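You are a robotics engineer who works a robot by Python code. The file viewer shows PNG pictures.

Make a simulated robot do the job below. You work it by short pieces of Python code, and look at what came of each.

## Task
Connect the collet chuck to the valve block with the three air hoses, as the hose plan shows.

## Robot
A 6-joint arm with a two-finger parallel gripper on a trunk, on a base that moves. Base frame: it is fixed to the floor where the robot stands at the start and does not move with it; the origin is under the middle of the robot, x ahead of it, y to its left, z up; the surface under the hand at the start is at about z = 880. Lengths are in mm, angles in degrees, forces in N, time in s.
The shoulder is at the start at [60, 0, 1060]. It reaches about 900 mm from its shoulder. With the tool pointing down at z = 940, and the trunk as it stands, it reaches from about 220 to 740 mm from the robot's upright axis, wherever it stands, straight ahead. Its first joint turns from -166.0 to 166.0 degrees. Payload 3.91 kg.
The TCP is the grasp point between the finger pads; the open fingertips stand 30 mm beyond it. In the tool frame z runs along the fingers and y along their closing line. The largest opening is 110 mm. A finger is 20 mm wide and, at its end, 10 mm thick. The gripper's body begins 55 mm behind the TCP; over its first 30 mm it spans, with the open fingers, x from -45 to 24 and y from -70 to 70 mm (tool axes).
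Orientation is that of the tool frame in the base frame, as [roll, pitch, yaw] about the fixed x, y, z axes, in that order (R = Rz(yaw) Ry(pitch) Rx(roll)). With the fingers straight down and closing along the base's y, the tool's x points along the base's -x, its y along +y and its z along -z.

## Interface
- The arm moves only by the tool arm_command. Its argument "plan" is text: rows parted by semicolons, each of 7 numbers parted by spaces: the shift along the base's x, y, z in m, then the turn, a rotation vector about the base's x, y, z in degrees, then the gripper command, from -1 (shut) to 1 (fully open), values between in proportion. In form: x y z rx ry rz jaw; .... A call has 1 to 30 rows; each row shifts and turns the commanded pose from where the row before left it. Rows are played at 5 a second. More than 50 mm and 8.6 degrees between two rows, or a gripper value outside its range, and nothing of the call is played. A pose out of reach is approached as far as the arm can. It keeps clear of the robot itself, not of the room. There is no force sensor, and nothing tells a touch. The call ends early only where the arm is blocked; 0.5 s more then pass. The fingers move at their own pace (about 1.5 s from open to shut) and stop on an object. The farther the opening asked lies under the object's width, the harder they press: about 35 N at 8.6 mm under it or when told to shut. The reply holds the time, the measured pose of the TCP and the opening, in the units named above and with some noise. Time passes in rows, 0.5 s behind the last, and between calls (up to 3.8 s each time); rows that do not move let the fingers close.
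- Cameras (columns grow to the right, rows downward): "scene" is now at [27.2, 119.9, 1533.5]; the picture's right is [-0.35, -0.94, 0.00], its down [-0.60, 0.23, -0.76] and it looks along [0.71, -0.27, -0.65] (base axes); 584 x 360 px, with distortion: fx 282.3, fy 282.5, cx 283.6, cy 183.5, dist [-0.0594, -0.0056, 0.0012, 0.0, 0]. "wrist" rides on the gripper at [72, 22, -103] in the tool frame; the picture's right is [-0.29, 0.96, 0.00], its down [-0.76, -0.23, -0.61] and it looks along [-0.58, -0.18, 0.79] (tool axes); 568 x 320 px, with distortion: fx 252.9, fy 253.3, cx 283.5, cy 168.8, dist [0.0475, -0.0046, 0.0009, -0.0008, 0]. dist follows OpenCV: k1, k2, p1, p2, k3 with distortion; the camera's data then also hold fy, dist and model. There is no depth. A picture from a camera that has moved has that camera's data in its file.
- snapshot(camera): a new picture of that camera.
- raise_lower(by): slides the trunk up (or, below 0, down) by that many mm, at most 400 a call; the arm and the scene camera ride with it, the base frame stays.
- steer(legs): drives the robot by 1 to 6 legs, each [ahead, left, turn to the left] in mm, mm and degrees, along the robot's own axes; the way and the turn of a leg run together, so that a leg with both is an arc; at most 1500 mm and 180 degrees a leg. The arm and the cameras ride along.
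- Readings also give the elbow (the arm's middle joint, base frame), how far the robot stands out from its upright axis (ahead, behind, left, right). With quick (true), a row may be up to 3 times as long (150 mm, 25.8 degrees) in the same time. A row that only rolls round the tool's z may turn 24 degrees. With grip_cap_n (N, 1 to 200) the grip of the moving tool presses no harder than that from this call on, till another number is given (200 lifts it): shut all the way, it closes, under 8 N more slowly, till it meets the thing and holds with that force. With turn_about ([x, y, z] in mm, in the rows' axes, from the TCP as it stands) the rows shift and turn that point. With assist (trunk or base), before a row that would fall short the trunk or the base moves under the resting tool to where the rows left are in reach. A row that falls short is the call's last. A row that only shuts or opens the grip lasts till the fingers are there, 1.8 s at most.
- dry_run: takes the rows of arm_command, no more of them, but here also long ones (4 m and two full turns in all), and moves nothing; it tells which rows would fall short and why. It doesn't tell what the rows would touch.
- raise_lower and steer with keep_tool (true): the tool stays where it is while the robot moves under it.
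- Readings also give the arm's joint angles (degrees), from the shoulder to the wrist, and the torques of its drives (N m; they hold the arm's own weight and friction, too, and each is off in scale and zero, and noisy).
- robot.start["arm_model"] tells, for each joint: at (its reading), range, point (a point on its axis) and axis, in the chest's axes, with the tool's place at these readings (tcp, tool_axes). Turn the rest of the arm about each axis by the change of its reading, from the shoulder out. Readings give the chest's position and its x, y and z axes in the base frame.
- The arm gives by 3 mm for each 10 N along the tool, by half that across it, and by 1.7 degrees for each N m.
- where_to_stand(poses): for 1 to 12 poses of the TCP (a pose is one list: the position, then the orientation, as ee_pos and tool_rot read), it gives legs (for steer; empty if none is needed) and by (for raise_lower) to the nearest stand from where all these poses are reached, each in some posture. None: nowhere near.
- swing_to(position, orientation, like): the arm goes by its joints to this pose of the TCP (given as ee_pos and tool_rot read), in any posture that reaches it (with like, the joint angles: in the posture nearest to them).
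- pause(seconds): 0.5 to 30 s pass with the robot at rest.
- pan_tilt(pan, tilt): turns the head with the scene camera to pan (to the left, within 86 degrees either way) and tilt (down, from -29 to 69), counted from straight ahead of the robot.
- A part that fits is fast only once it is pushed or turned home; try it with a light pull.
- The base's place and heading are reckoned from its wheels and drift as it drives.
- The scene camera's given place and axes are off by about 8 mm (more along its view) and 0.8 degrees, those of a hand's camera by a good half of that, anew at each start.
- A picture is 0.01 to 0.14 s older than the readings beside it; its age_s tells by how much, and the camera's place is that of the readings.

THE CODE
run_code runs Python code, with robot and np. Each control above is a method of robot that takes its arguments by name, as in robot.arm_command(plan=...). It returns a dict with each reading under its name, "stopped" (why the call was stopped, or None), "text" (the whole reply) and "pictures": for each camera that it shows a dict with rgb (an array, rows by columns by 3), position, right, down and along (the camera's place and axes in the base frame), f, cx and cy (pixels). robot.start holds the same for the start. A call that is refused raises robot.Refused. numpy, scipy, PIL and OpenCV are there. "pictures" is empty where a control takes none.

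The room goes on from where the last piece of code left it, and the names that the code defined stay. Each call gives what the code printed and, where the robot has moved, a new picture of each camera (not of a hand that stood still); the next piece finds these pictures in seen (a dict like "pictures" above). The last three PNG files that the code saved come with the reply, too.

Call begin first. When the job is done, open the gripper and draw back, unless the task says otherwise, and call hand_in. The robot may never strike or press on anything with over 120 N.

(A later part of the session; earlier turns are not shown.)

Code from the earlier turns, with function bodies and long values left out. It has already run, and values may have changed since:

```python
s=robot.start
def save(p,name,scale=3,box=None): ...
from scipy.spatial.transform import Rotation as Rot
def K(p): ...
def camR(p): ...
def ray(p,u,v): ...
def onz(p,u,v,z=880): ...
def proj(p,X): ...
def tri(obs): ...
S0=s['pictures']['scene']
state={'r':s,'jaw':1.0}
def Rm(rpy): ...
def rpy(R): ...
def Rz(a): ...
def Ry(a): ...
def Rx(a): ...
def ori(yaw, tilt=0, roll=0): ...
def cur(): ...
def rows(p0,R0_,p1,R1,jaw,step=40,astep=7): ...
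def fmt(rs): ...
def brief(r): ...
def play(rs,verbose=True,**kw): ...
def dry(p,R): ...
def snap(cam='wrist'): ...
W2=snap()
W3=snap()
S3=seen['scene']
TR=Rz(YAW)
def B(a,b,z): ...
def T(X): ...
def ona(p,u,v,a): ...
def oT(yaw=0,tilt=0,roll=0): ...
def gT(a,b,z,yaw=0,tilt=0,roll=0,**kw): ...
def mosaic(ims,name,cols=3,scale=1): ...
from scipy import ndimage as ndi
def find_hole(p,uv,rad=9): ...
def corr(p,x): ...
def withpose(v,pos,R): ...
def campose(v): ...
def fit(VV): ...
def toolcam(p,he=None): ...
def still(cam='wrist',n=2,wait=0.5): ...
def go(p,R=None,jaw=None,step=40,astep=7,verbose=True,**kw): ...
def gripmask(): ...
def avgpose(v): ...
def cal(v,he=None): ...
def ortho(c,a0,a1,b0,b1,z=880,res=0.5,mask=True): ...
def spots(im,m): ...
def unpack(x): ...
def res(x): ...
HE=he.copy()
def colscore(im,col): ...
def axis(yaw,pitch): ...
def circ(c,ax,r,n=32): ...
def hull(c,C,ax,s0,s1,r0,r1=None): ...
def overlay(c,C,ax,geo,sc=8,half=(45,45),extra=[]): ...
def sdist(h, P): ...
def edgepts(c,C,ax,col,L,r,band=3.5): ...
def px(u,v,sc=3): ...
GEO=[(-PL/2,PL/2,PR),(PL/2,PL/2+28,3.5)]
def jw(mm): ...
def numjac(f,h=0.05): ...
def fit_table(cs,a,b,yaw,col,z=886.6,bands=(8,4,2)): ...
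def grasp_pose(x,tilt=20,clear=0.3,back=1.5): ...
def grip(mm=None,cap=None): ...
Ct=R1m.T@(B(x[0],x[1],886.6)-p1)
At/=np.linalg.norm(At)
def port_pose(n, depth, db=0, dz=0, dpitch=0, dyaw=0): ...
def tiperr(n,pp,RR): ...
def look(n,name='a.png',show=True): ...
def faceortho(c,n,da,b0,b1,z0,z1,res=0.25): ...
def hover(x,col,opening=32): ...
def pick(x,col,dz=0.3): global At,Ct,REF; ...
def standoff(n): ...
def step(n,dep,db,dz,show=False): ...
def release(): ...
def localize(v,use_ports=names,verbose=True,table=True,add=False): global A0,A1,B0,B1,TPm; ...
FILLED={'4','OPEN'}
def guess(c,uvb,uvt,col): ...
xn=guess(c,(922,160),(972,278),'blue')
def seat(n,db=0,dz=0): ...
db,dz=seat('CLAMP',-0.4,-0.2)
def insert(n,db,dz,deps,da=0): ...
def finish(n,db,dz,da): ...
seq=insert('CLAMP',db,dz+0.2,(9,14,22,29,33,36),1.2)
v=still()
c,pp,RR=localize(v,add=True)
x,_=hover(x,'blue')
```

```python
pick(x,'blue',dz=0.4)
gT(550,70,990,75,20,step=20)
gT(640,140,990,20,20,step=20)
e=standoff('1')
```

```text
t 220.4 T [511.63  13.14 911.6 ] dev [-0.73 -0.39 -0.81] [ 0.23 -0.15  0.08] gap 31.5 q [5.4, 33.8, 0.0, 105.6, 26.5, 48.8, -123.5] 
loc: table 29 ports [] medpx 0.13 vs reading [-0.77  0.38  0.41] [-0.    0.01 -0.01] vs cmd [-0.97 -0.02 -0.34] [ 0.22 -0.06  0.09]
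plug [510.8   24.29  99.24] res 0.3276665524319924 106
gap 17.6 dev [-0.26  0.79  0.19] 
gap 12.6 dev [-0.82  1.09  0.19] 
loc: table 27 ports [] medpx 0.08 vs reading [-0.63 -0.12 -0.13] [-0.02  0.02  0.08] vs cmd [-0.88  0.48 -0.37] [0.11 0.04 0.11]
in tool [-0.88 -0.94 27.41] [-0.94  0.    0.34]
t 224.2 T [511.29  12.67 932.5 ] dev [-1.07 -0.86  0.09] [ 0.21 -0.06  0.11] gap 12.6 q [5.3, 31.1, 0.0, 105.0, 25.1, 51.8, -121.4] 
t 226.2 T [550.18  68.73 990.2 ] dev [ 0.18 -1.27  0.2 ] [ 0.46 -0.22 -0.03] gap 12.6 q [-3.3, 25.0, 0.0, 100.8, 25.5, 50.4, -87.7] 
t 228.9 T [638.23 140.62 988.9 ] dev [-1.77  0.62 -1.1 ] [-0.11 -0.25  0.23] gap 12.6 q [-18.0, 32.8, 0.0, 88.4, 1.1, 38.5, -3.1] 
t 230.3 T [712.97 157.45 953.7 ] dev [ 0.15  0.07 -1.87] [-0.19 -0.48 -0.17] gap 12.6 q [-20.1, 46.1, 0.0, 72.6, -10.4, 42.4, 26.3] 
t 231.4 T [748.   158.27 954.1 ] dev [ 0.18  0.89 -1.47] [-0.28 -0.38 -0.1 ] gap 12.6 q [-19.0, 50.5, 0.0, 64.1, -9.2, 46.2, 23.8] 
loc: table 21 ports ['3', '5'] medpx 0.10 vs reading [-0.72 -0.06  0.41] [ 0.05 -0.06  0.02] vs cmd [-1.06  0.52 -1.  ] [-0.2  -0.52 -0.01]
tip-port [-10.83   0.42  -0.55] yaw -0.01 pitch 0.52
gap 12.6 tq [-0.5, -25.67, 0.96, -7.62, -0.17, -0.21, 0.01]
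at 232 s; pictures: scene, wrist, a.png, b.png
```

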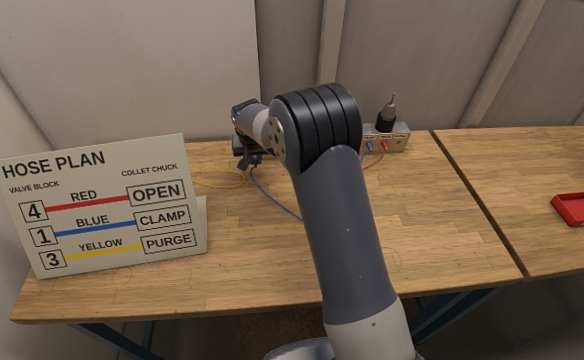

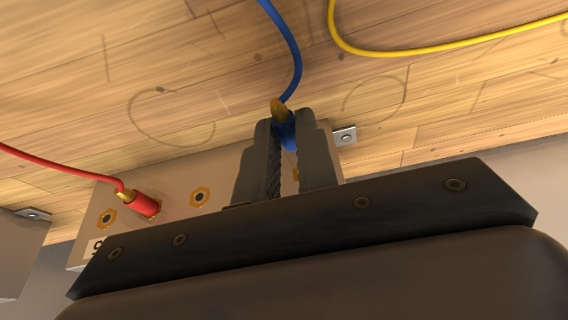

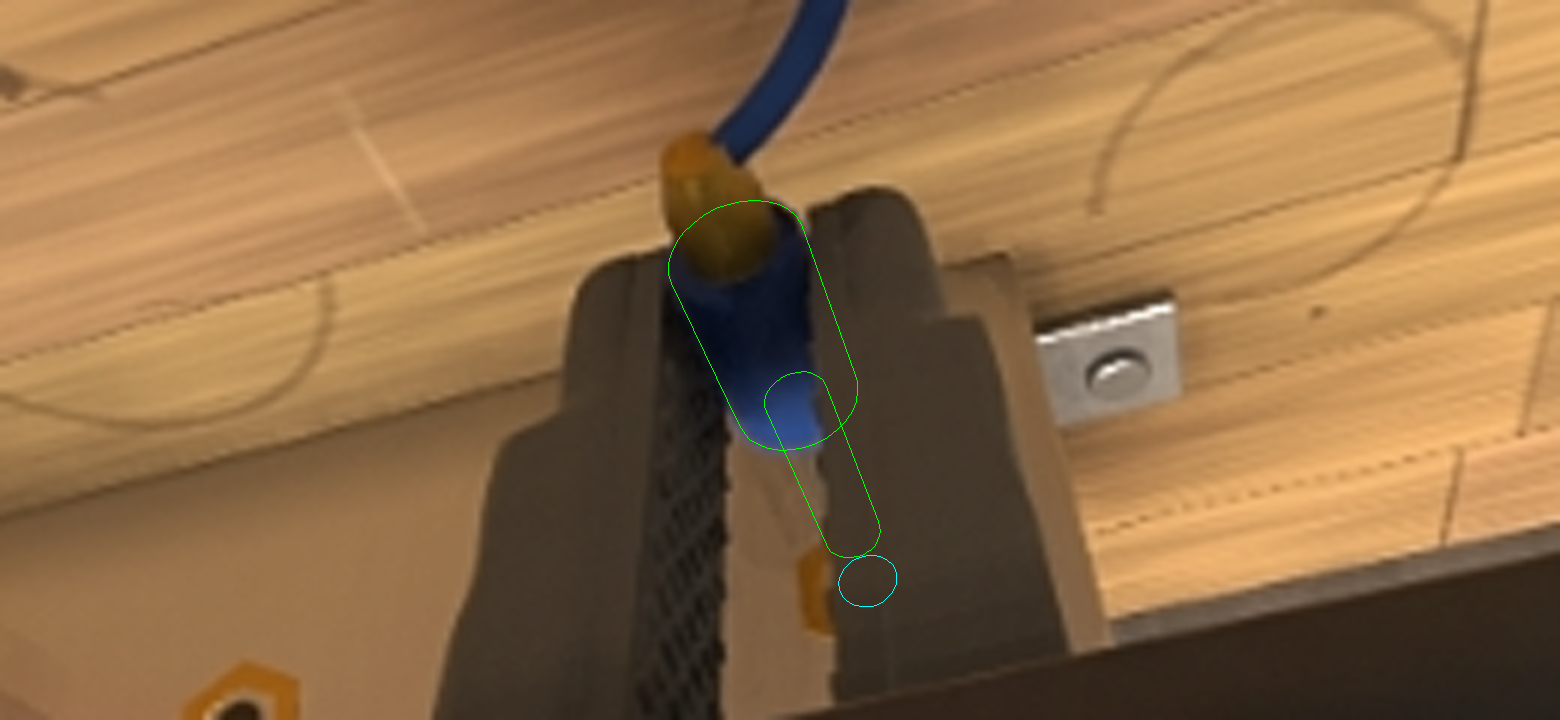

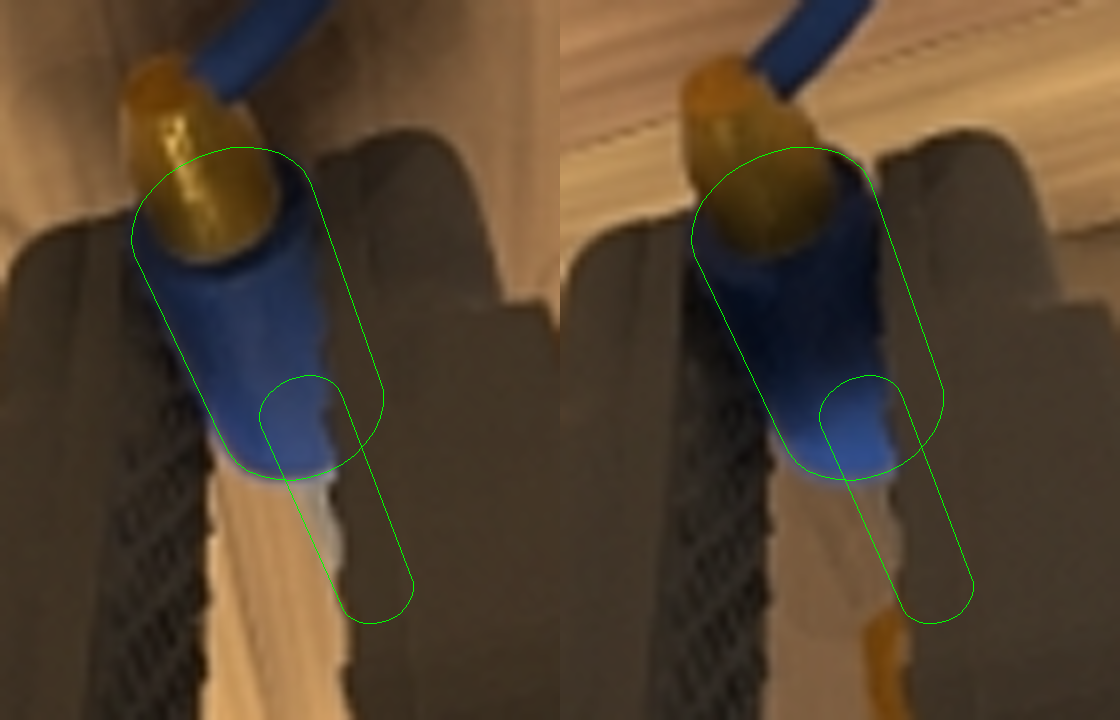

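```python
def seat(n,db=0,dz=0):
    das=[]
    for dep in (-5,-2):
        v,e=step(n,dep,db,dz); das.append(dep-e[0])
        db-=0.5*e[1]; dz-=0.5*(e[2]+0.3)
    da=round(float(np.mean(das)),1)
    print('db,dz,da',db,dz,da)
    seq=insert(n,db,dz,(3,7,14,22,29,33,36),da)
    if len(seq)==7: finish(n,db,dz,da)
    return db,dz,da
db,dz,da=seat('1',-0.3,0.3)
```

```text
cmd -5 tq6 -0.3 tq4 -7.56 gap 12.6 tip-port [-5.61 -0.03 -0.25] yaw -0.09 pitch 0.50
cmd -2 tq6 -0.31 tq4 -7.77 gap 12.6 tip-port [-2.82 -0.4  -0.58] yaw -0.05 pitch 0.50
db,dz,da -0.08934492887336146 0.41757644821922213 0.7
cmd 3.7 tq6 -0.25 tq4 -7.87 gap 12.6 tip-port [ 3.31 -0.41 -0.57] yaw -0.04 pitch 0.50
cmd 7.7 tq6 -0.24 tq4 -7.56 gap 12.6 tip-port [ 7.31 -0.37 -0.67] yaw -0.04 pitch 0.43
cmd 14.7 tq6 -0.68 tq4 -8.68 gap 12.6 tip-port [12.67 -0.14 -0.81] yaw 0.08 pitch 0.12
cmd 22.7 tq6 -1.76 tq4 -10.52 gap 12.6 tip-port [17.73 -0.09 -0.65] yaw 0.18 pitch -0.12
cmd 29.7 tq6 -1.85 tq4 -10.76 gap 12.6 tip-port [24.46 -0.08 -0.7 ] yaw 0.16 pitch -0.17
cmd 33.7 tq6 -2.03 tq4 -11.19 gap 12.6 tip-port [28.21 -0.03 -0.73] yaw 0.13 pitch -0.31
cmd 36.7 tq6 -2.74 tq4 -12.49 gap 12.6 tip-port [29.15 -0.05 -0.77] yaw 0.14 pitch -0.41
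cmd 29.7 tq6 -0.26 tq4 -7.76 gap 12.6 tip-port [29.22 -0.06 -0.66] yaw 0.05 pitch 0.20
cmd 26.2 tq6 1.59 tq4 -5.43 gap 12.6 tip-port [28.47 -0.06 -0.65] yaw 0.08 pitch 0.59
cmd 36.7 tq6 -2.95 tq4 -12.35 gap 12.6 tip-port [29.24 -0.07 -0.81] yaw -0.00 pitch -0.46
cmd 29.7 tq6 -0.25 tq4 -8.09 gap 12.6 tip-port [29.16 -0.03 -0.61] yaw 0.06 pitch 0.20
at 250 s; pictures: scene, wrist, b.png, a.png
```

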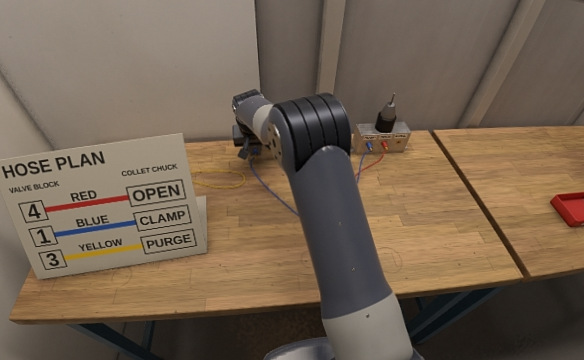

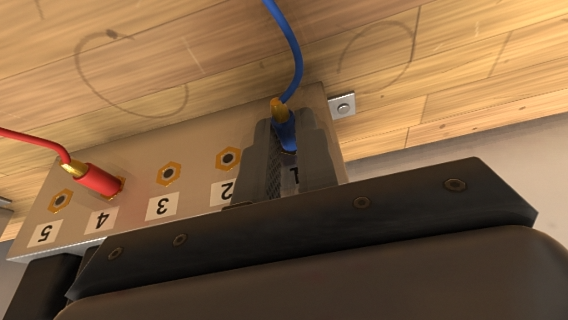

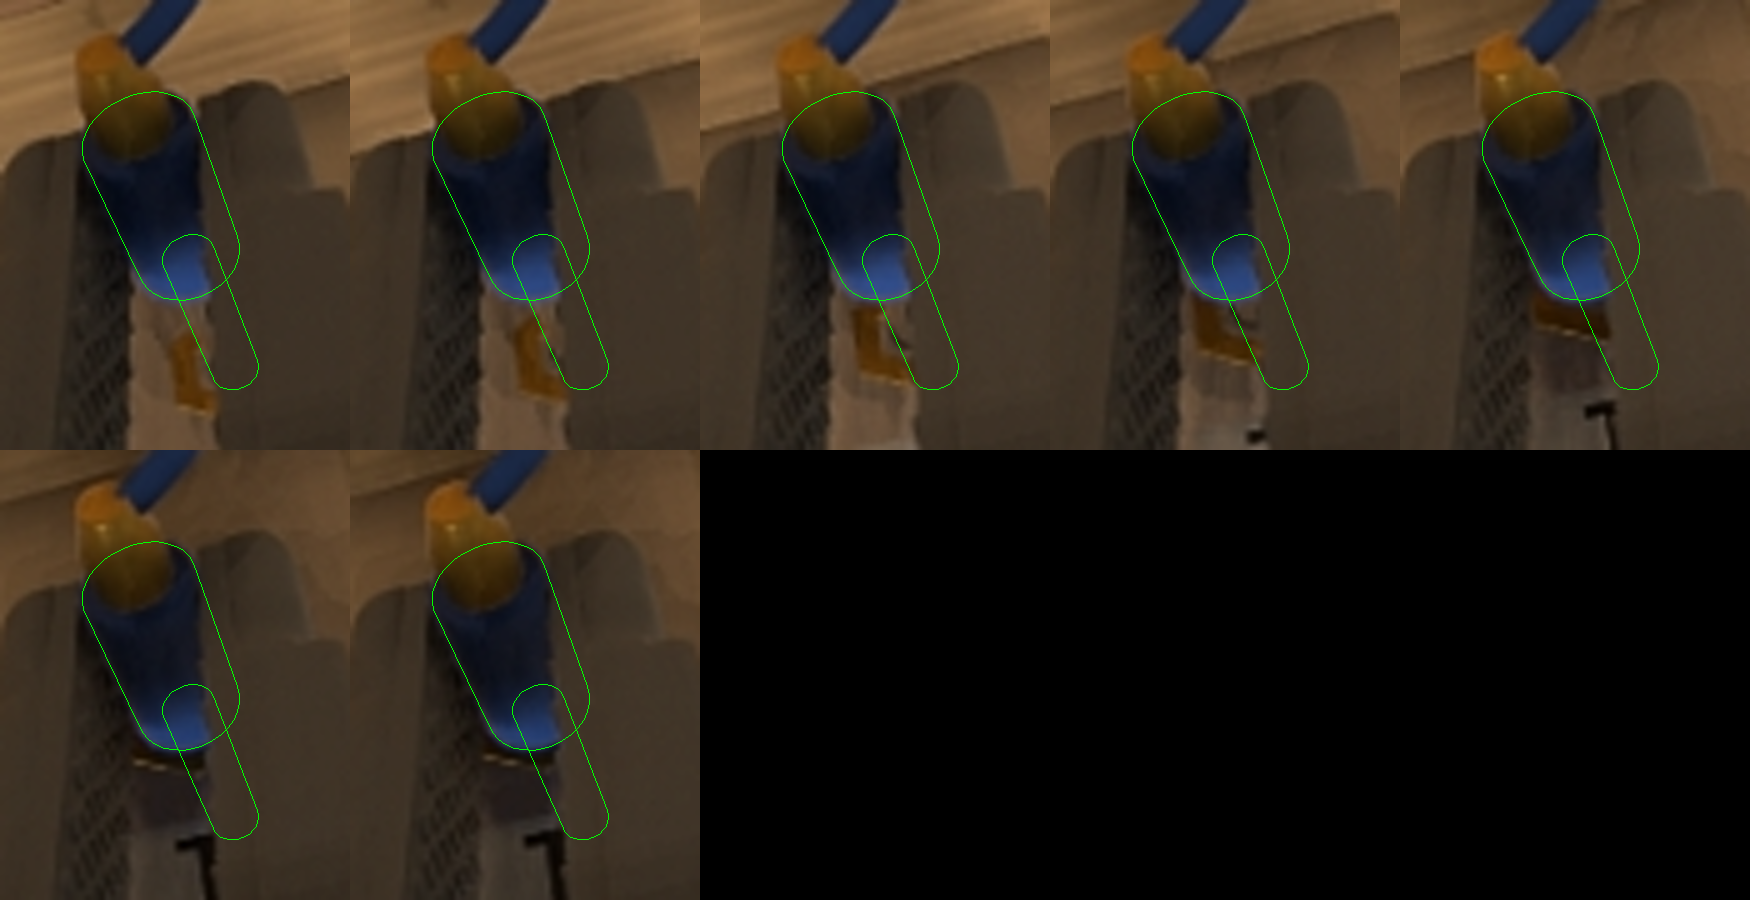

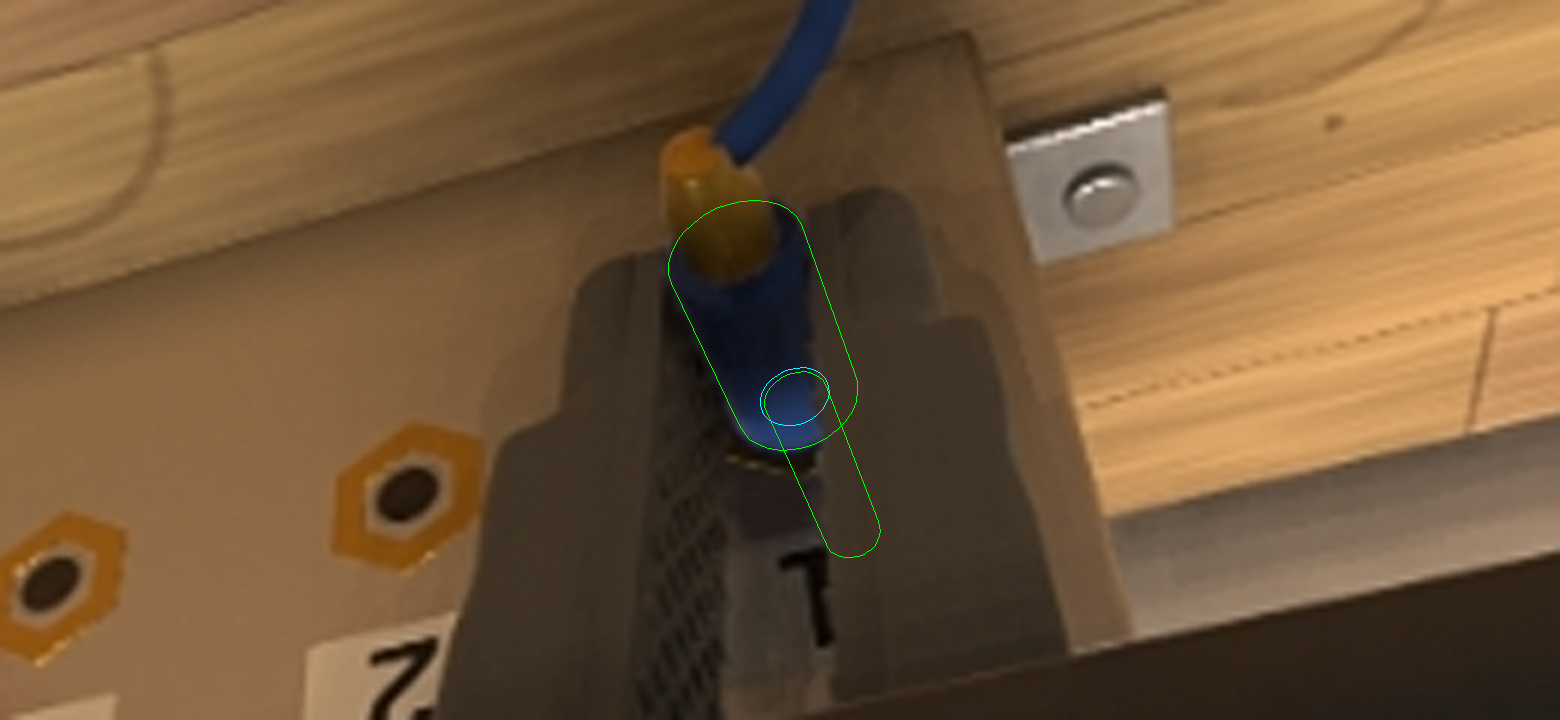

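```python
release(); FILLED.add('1')
gT(720,150,1080,40,15,jaw=jw(110))
gT(730,170,1080,75,10)
v=still(); c,pp,RR=localize(v,add=True); save(c,'a.png',3); YV=c
im,_=ortho(c,560,950,0,720,z=882,res=0.7); save(im,'b.png',1.5)
```

```text
gap 32.4 dev [-0.05  0.13 -1.18] 
t 254.6 T [ 718.76  150.58 1078.9 ] dev [-1.24  0.58 -1.1 ] [ 0.06 -0.08  0.3 ] gap 110.1 q [-14.6, 41.0, 0.0, 57.0, 7.0, 68.3, -27.6] 
t 256.4 T [ 728.1   170.61 1078.2 ] dev [-1.9   0.61 -1.8 ] [ 0.19 -0.05 -0.  ] gap 110.1 q [-15.3, 49.0, 0.0, 42.7, 8.9, 83.1, -60.5] 
loc: table 9 ports ['2'] medpx 0.07 vs reading [ 0.71 -0.56  0.26] [ 0.02 -0.03 -0.01] vs cmd [-1.05 -0.51 -0.93] [ 0.33 -0.08 -0.07]
added 2
at 257 s; pictures: scene, wrist, a.png, b.png
```

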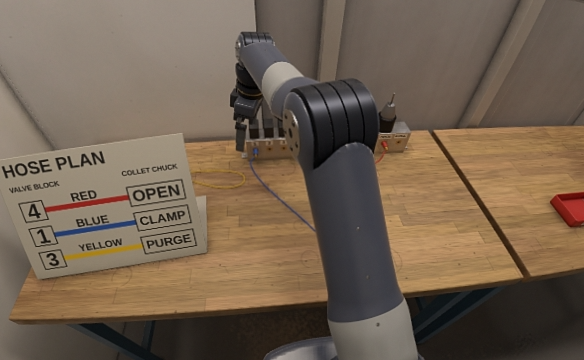

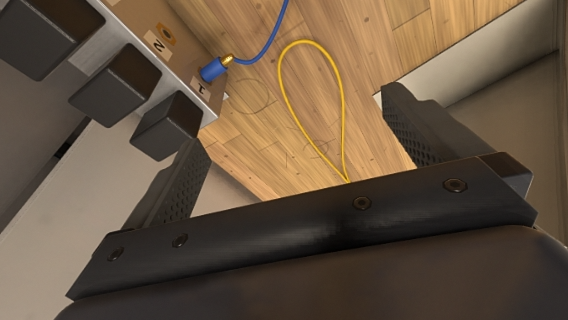

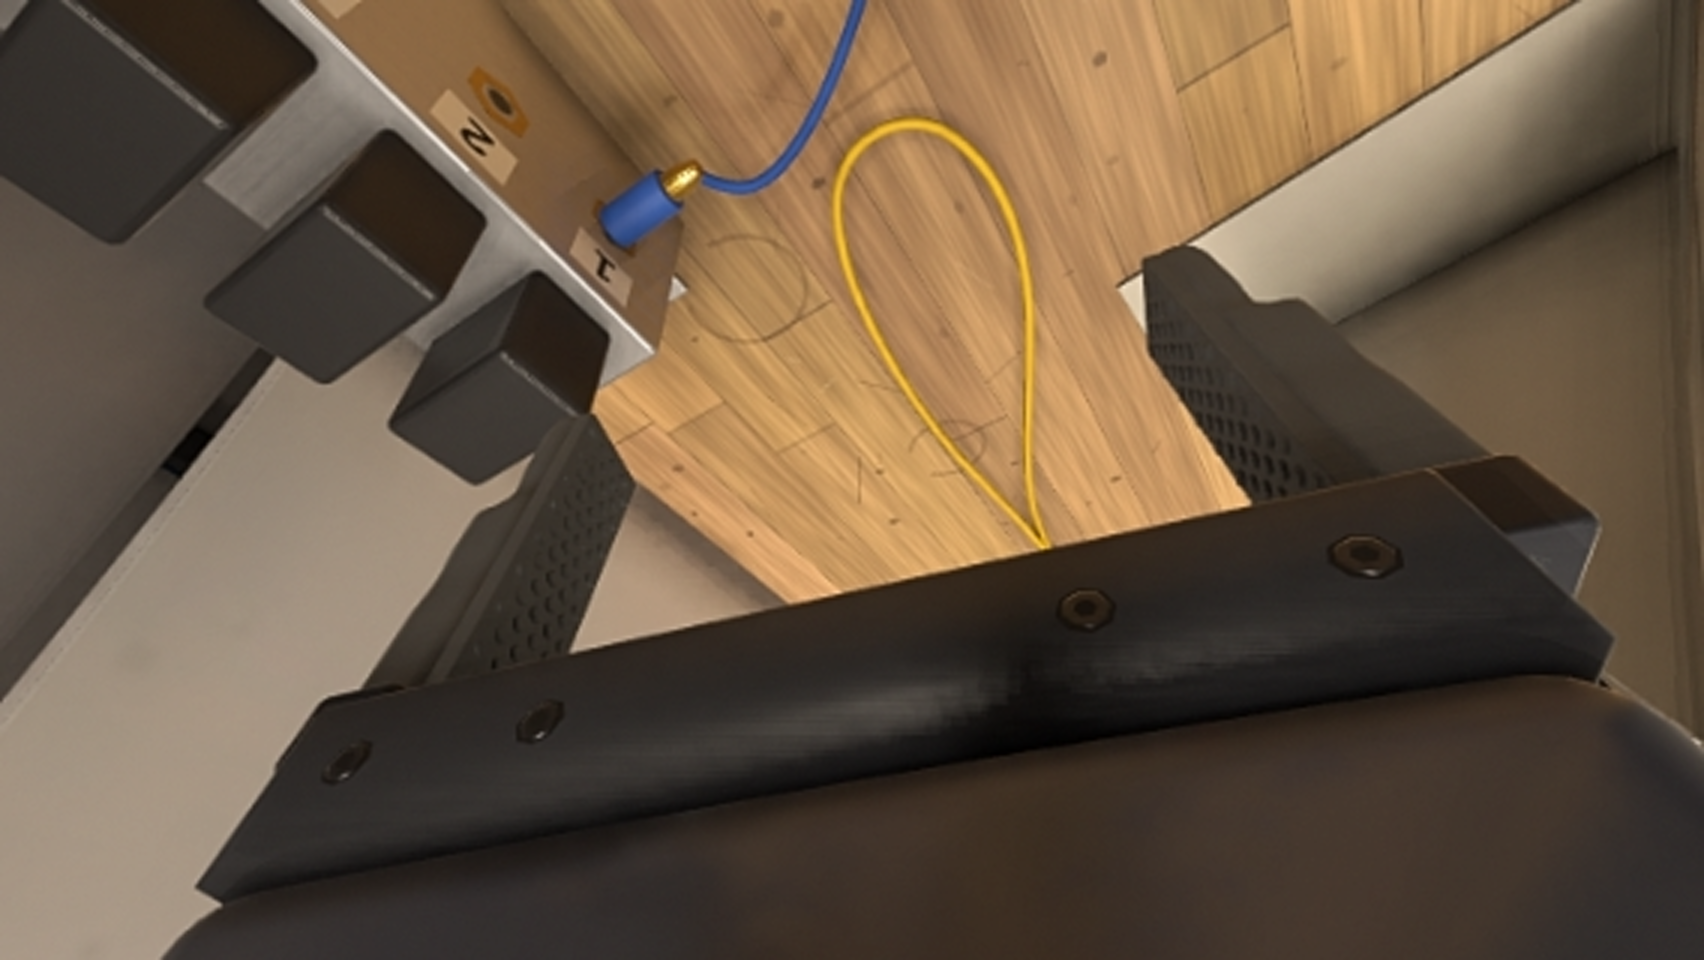

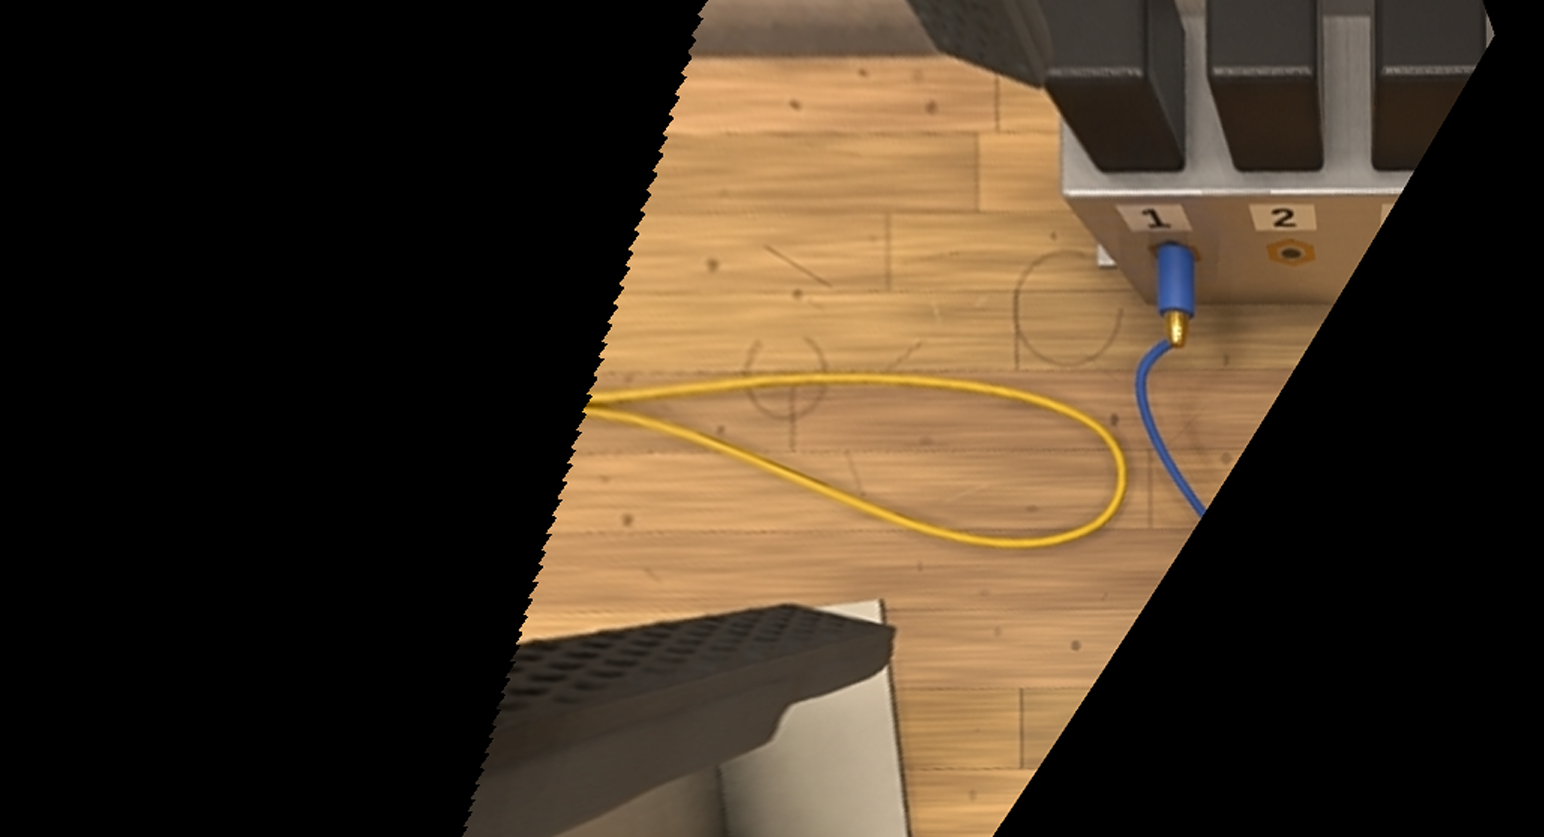

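```python
dry(B(745,300,1040),oT(80,30))
gT(740,270,1070,80,30,step=25)
gT(745,310,1030,80,30,step=25)
v=still(); c,pp,RR=localize(v,add=False); save(c,'a.png',3); YV2=c
im,_=ortho(c,620,950,250,760,z=883,res=0.5); save(im,'b.png',1.5)
```

```text
every row is in reach
t 258.5 T [ 738.75  270.25 1069.8 ] dev [-1.25  0.25 -0.2 ] [ 0.15 -0.29  0.05] gap 110.1 q [-18.4, 52.1, 0.0, 43.1, 27.8, 71.6, -67.7] 
t 259.7 T [ 742.44  310.49 1028.9 ] dev [-2.56  0.49 -1.1 ] [ 0.15 -0.29  0.05] gap 110.1 q [-21.9, 57.1, 0.0, 40.8, 27.5, 67.5, -65.8] 
no features
at 260 s; pictures: scene, wrist, a.png, b.png
```

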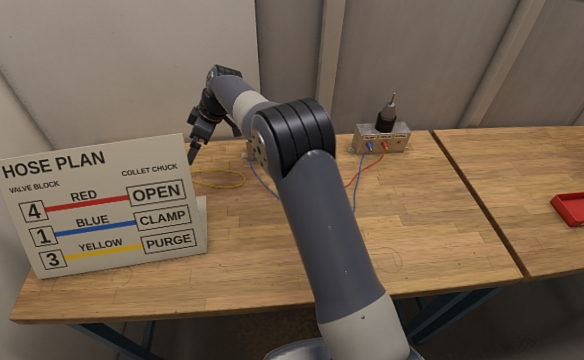

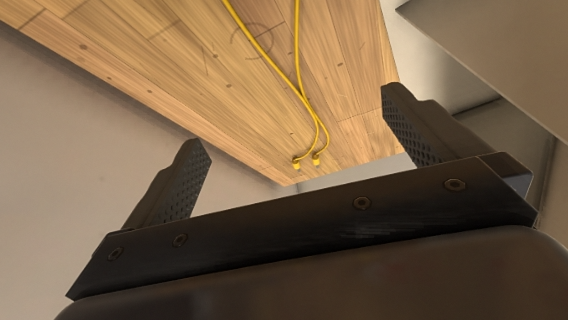

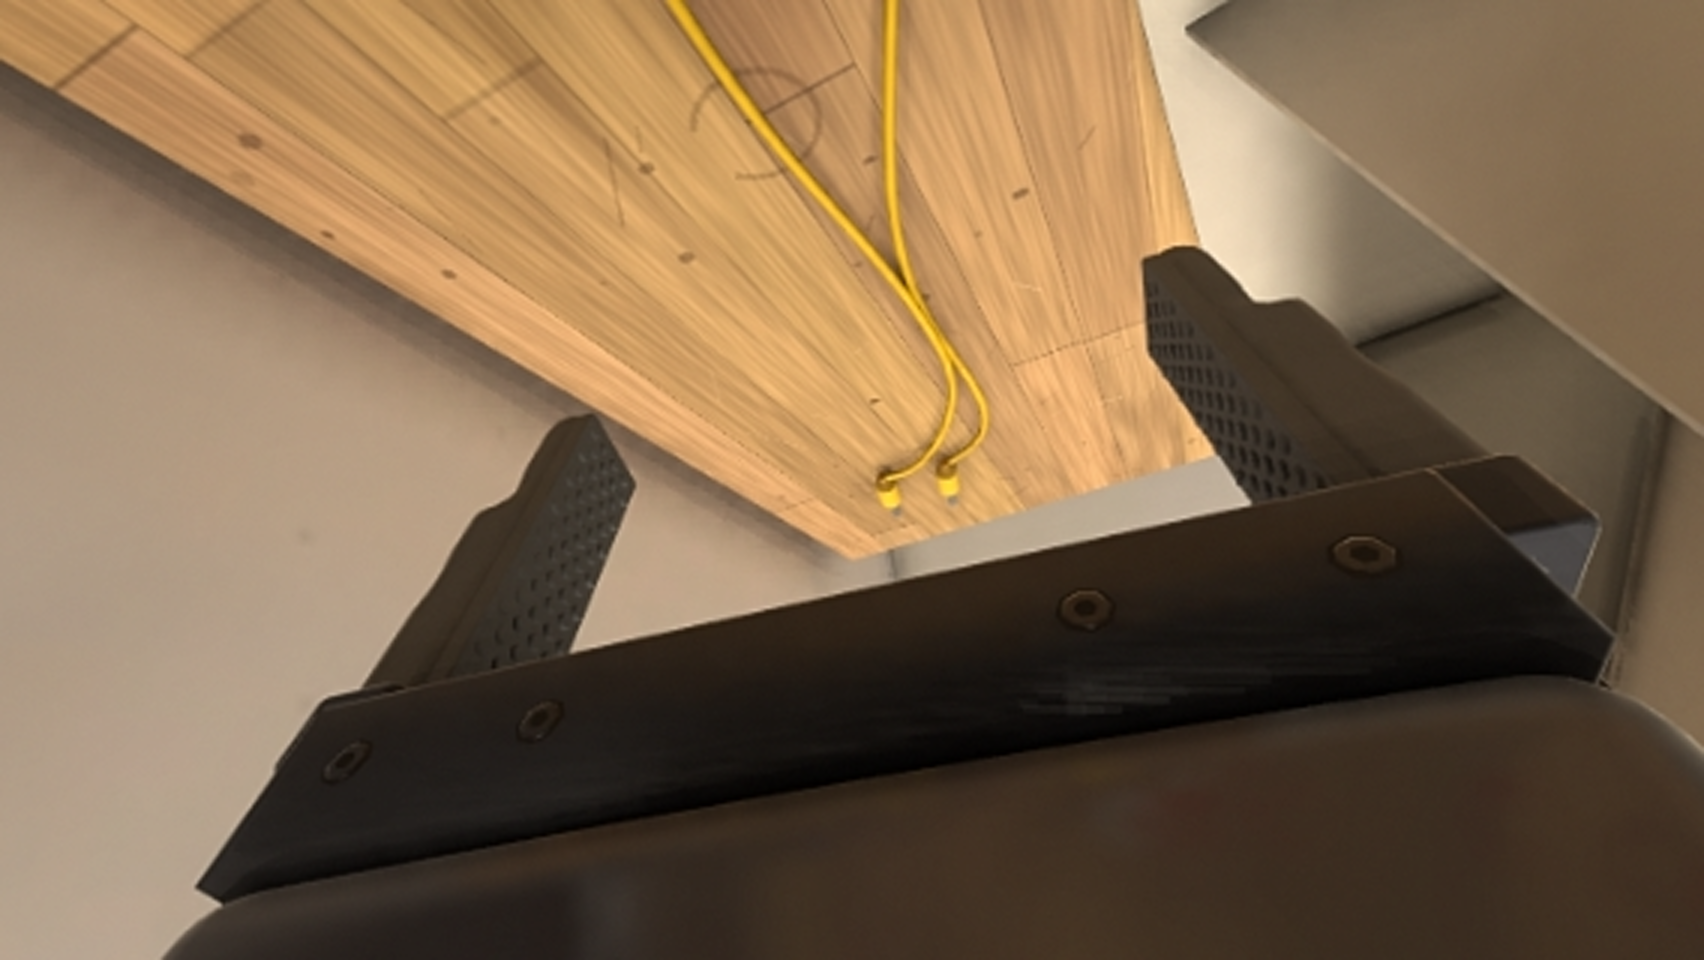

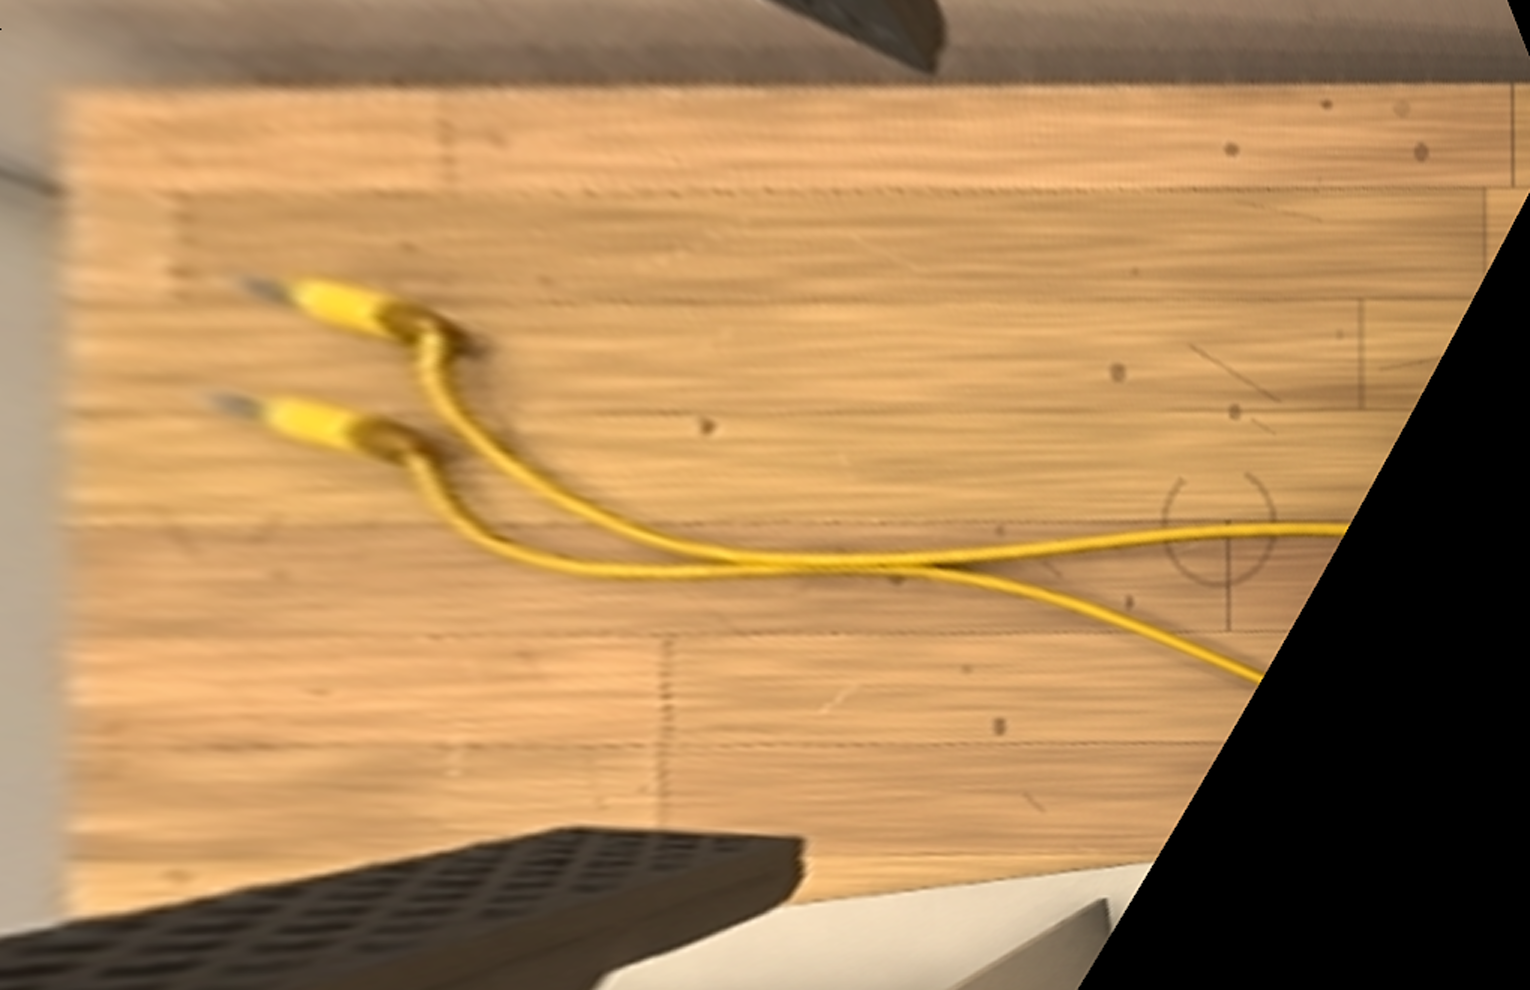

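```python
X,e=tri([(YV2,*px(1186,28)),(S3,*px(546,399))]); print('sign corner',T(X),e); SIGN=X
im,_=ortho(YV,660,800,180,440,z=882,res=0.5)
m=colscore(im,'yellow')>0; m&=im[:,:,0]>150
for b in range(260,400,20):
    col=m[:,int((440-b)/0.5)]; lab,n=ndi.label(col); print(b,[round(800-0.5*np.mean(np.nonzero(lab==i)[0]),1) for i in range(1,n+1)],[ (lab==i).sum()*0.5 for i in range(1,n+1)])
am=s['arm_model']
def arm_pts(r):
    q=np.array(r['joint angles']); P=[np.array(p,float) for p in am['point']]+[np.array(am['tcp'],float)]; A=[np.array(a,float) for a in am['axis']]
    for i in range(7):
        if np.linalg.norm(A[i])<0.5: continue
        Rr=Rot.from_rotvec(A[i]/np.linalg.norm(A[i])*(q[i]-am['at'][i]),degrees=True).as_matrix()
        for j in range(i+1,8): P[j]=P[i]+Rr@(P[j]-P[i])
        for j in range(i+1,7): A[j]=Rr@A[j]
    C=np.array(r['chest axes']).T
    return [np.array(r['chest position'])+C@p for p in P]
def segd(X,a,b):
    t=np.clip((X-a)@(b-a)/((b-a)@(b-a)),0,1); return np.linalg.norm(X-a-t*(b-a))
def clear():
    P=arm_pts(state['r']); print('elbow',T(P[3]),'wrist',T(P[5]),'forearm-sign %.0f hand-sign %.0f'%(segd(SIGN,P[4],P[5]),segd(SIGN,P[5],P[7])))
clear()
```

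```text
sign corner [ 696.03  295.52 1051.75] [array([ -1.2 , 147.39]), array([15.7 , 10.77])]
260 [np.float64(767.5), np.float64(697.8)] [np.float64(0.5), np.float64(4.0)]
280 [np.float64(770.0), np.float64(702.2)] [np.float64(1.5), np.float64(1.0)]
300 [np.float64(771.5), np.float64(709.5)] [np.float64(1.5), np.float64(1.5)]
320 [np.float64(772.5)] [np.float64(1.5)]
340 [np.float64(772.0), np.float64(725.8)] [np.float64(1.5), np.float64(2.0)]
360 [np.float64(771.2), np.float64(734.2)] [np.float64(2.0), np.float64(2.0)]
380 [np.float64(769.2), np.float64(742.2)] [np.float64(1.0), np.float64(2.0)]
elbow [ 418.85   87.23 1282.3 ] wrist [ 724.15  209.   1206.53] forearm-sign 180 hand-sign 44
at 260 s; pictures: none, as the robot has not moved
```

```python
print('brace',T(onz(YV2,*px(1186,28),882)))
print(T(tri([(S0,*px(680,414)),(S3,*px(546,399))])[0]))
for W,e1,e2 in ((W3,(1265,0),(1210,240)),(W2,(1390,0),(1368,350))):
    Wc=corr(W,HE); o,d1=ray(Wc,*px(*e1)); _,d2=ray(Wc,*px(*e2)); n=np.cross(d1,d2)
    for S_,uv in ((S0,(680,414)),(S3,(546,399))):
        o2,dd=ray(S_,*px(*uv)); X=o2+dd*((o-o2)@n)/(dd@n); print(T(X))
print(T(onz(S3,*px(618,760))),T(onz(S3,*px(115,836))))
```

```text
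brace [650.18 392.99 882.  ]
[ 635.21  305.87 1134.74]
[ 625.17  303.73 1141.17]
[ 624.88  301.57 1142.1 ]
[ 625.11  303.72 1141.2 ]
[ 624.7   301.5  1142.23]
[474.17 288.69 880.  ] [433.   704.57 880.  ]
at 260 s; pictures: none, as the robot has not moved
```

```python
SIGN=B(625,302,1142); SIGN0=B(474,289,880)
def clear():
    P=arm_pts(state['r']); E=[SIGN0+(SIGN-SIGN0)*t for t in np.linspace(0,1,30)]
    print('elbow',T(P[3]),'wrist',T(P[5]),'forearm-sign %.0f hand-sign %.0f'%(min(segd(X,P[4],P[5]) for X in E),min(segd(X,P[5],P[7]) for X in E)))
clear()
def hose_pose(a,b,yaw,tilt=12,clear=0.0):
    th=np.radians(tilt); R=oT(yaw,tilt)
    corner=B(a,b,880.1+clear)-TR@axis(yaw,0)*6   # rear (lowest) fingertip edge
    return corner-R@np.array([10,0,30.]),R
gT(725,240,1030,80,20,jaw=jw(30),step=25); clear()
p,R=hose_pose(697.5,255,84)
go(p+[0,0,60],R,step=25); clear()
go(p+[0,0,15],R,step=15); clear()
v=still(); c,pp,RR=localize(v,add=True); save(c,'a.png',3)
im,_=ortho(c,640,800,180,380,z=882,res=0.25); save(im,'b.png',1)
```

```text
elbow [ 418.85   87.23 1282.3 ] wrist [ 724.15  209.   1206.53] forearm-sign 143 hand-sign 118
t 261.2 T [ 723.13  240.55 1029.2 ] dev [-1.87  0.55 -0.8 ] [0.  0.  0.2] gap 37.4 q [-18.9, 51.6, 0.0, 48.2, 18.6, 71.1, -66.0] 
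elbow [ 402.58   65.64 1309.09] wrist [ 711.15  170.39 1221.95] forearm-sign 175 hand-sign 134
t 262.4 T [696.27 252.61 969.5 ] dev [-0.98  0.05 -2.02] [ 0.28 -0.23  0.26] gap 29.8 q [-23.2, 53.7, 0.0, 53.5, 11.5, 67.0, -65.1] 
elbow [ 403.62   87.89 1299.12] wrist [ 690.65  209.95 1170.7 ] forearm-sign 116 hand-sign 107
t 263.6 T [695.78 252.72 925.1 ] dev [-1.46  0.17 -1.42] [ 0.28 -0.23  0.26] gap 29.8 q [-23.1, 57.0, 0.0, 55.7, 12.1, 61.7, -66.4] 
elbow [ 416.04   92.73 1282.85] wrist [ 690.63  208.9  1125.13] forearm-sign 111 hand-sign 115
loc: table 8 ports [] medpx 0.10 vs reading [-0.46  0.11  0.02] [0.03 0.02 0.01] vs cmd [-1.42 -0.07 -1.17] [ 0.29 -0.18  0.14]
added 30
at 264 s; pictures: scene, wrist, a.png, b.png
```

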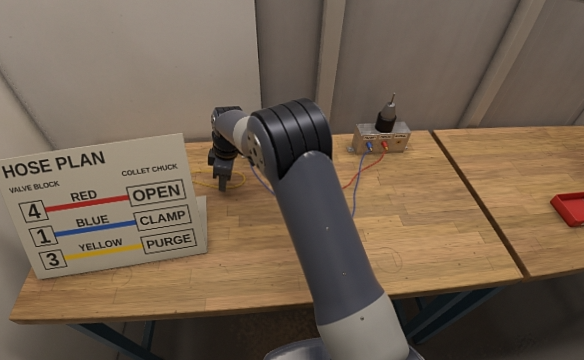

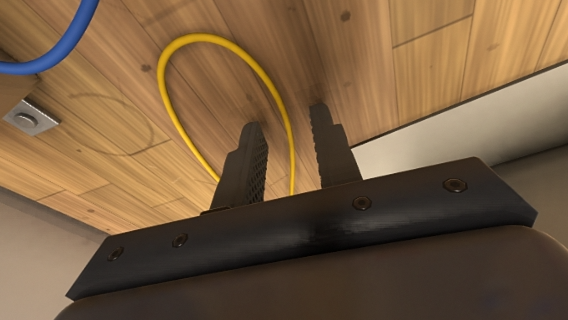

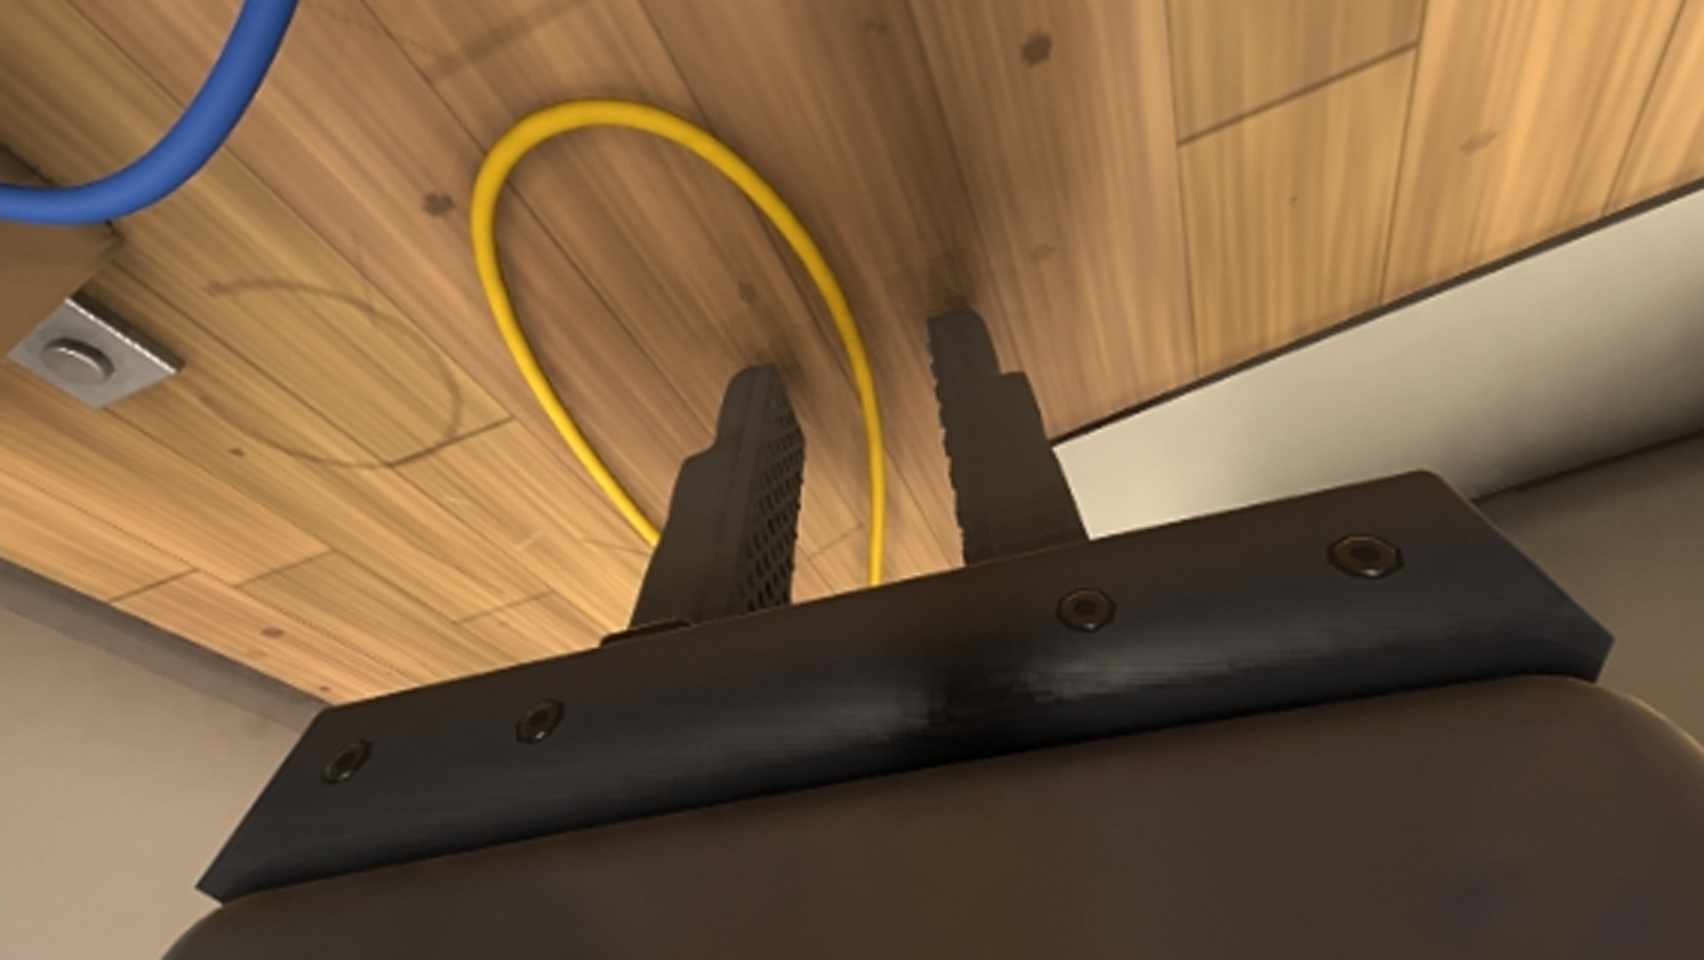

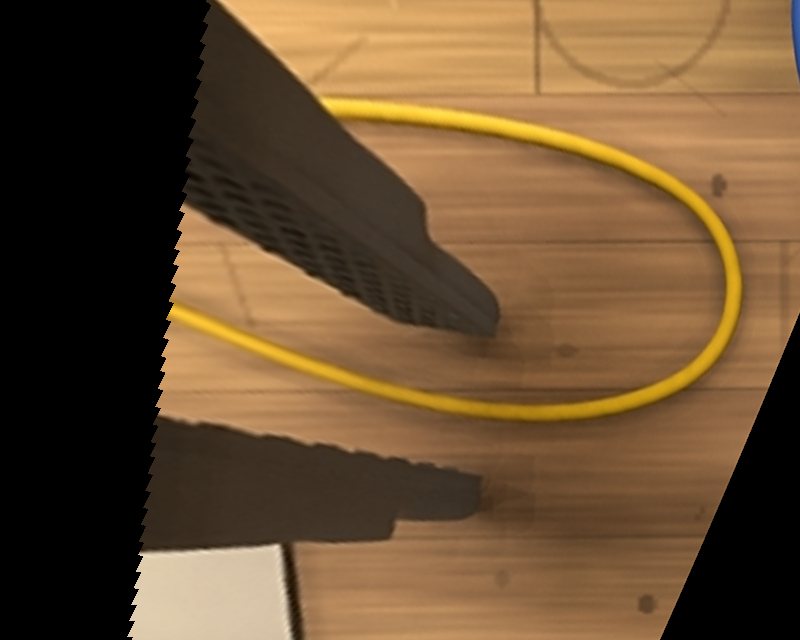

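```python
go(p+TR@[1,0,1.2],R,step=4)
v=still(); c,pp,RR=localize(v); print('tip low',(pp+RR@[10,0,30])[2],v['tq'])
grip(10); grip(None,12)
v1=still()
go(state['cp']+[0,0,25],step=8)
v2=still(); print(v2['gap'])
mosaic([u['rgb'][60:200,200:380] for u in (v,v1,v2)],'a.png',3,3)
```

```text
t 265.2 T [695.48 251.4  911.7 ] dev [-2.76 -1.16 -1.02] [ 0.28 -0.23  0.26] gap 29.8 q [-23.0, 58.1, 0.0, 56.0, 12.3, 60.3, -66.9] 
loc: table 24 ports [] medpx 0.26 vs reading [0.8  0.47 0.27] [-0.24 -0.08 -0.11] vs cmd [-1.84 -0.89 -0.92] [ 0.06 -0.26  0.09]
tip low 880.3765814776333 [-0.67, -26.61, 0.83, -7.21, 0.06, 0.01, 0.02]
gap 9.7 dev [-2.69 -0.58 -1.12] 
gap 3.3 dev [-2.28 -0.52 -1.72] 
t 269.6 T [697.72 252.25 936.7 ] dev [-0.52 -0.3  -1.02] [0.  0.  0.1] gap 3.3 q [-23.1, 56.4, 0.0, 54.7, 11.7, 63.5, -65.9] 
3.3
at 270 s; pictures: scene, wrist, a.png
```

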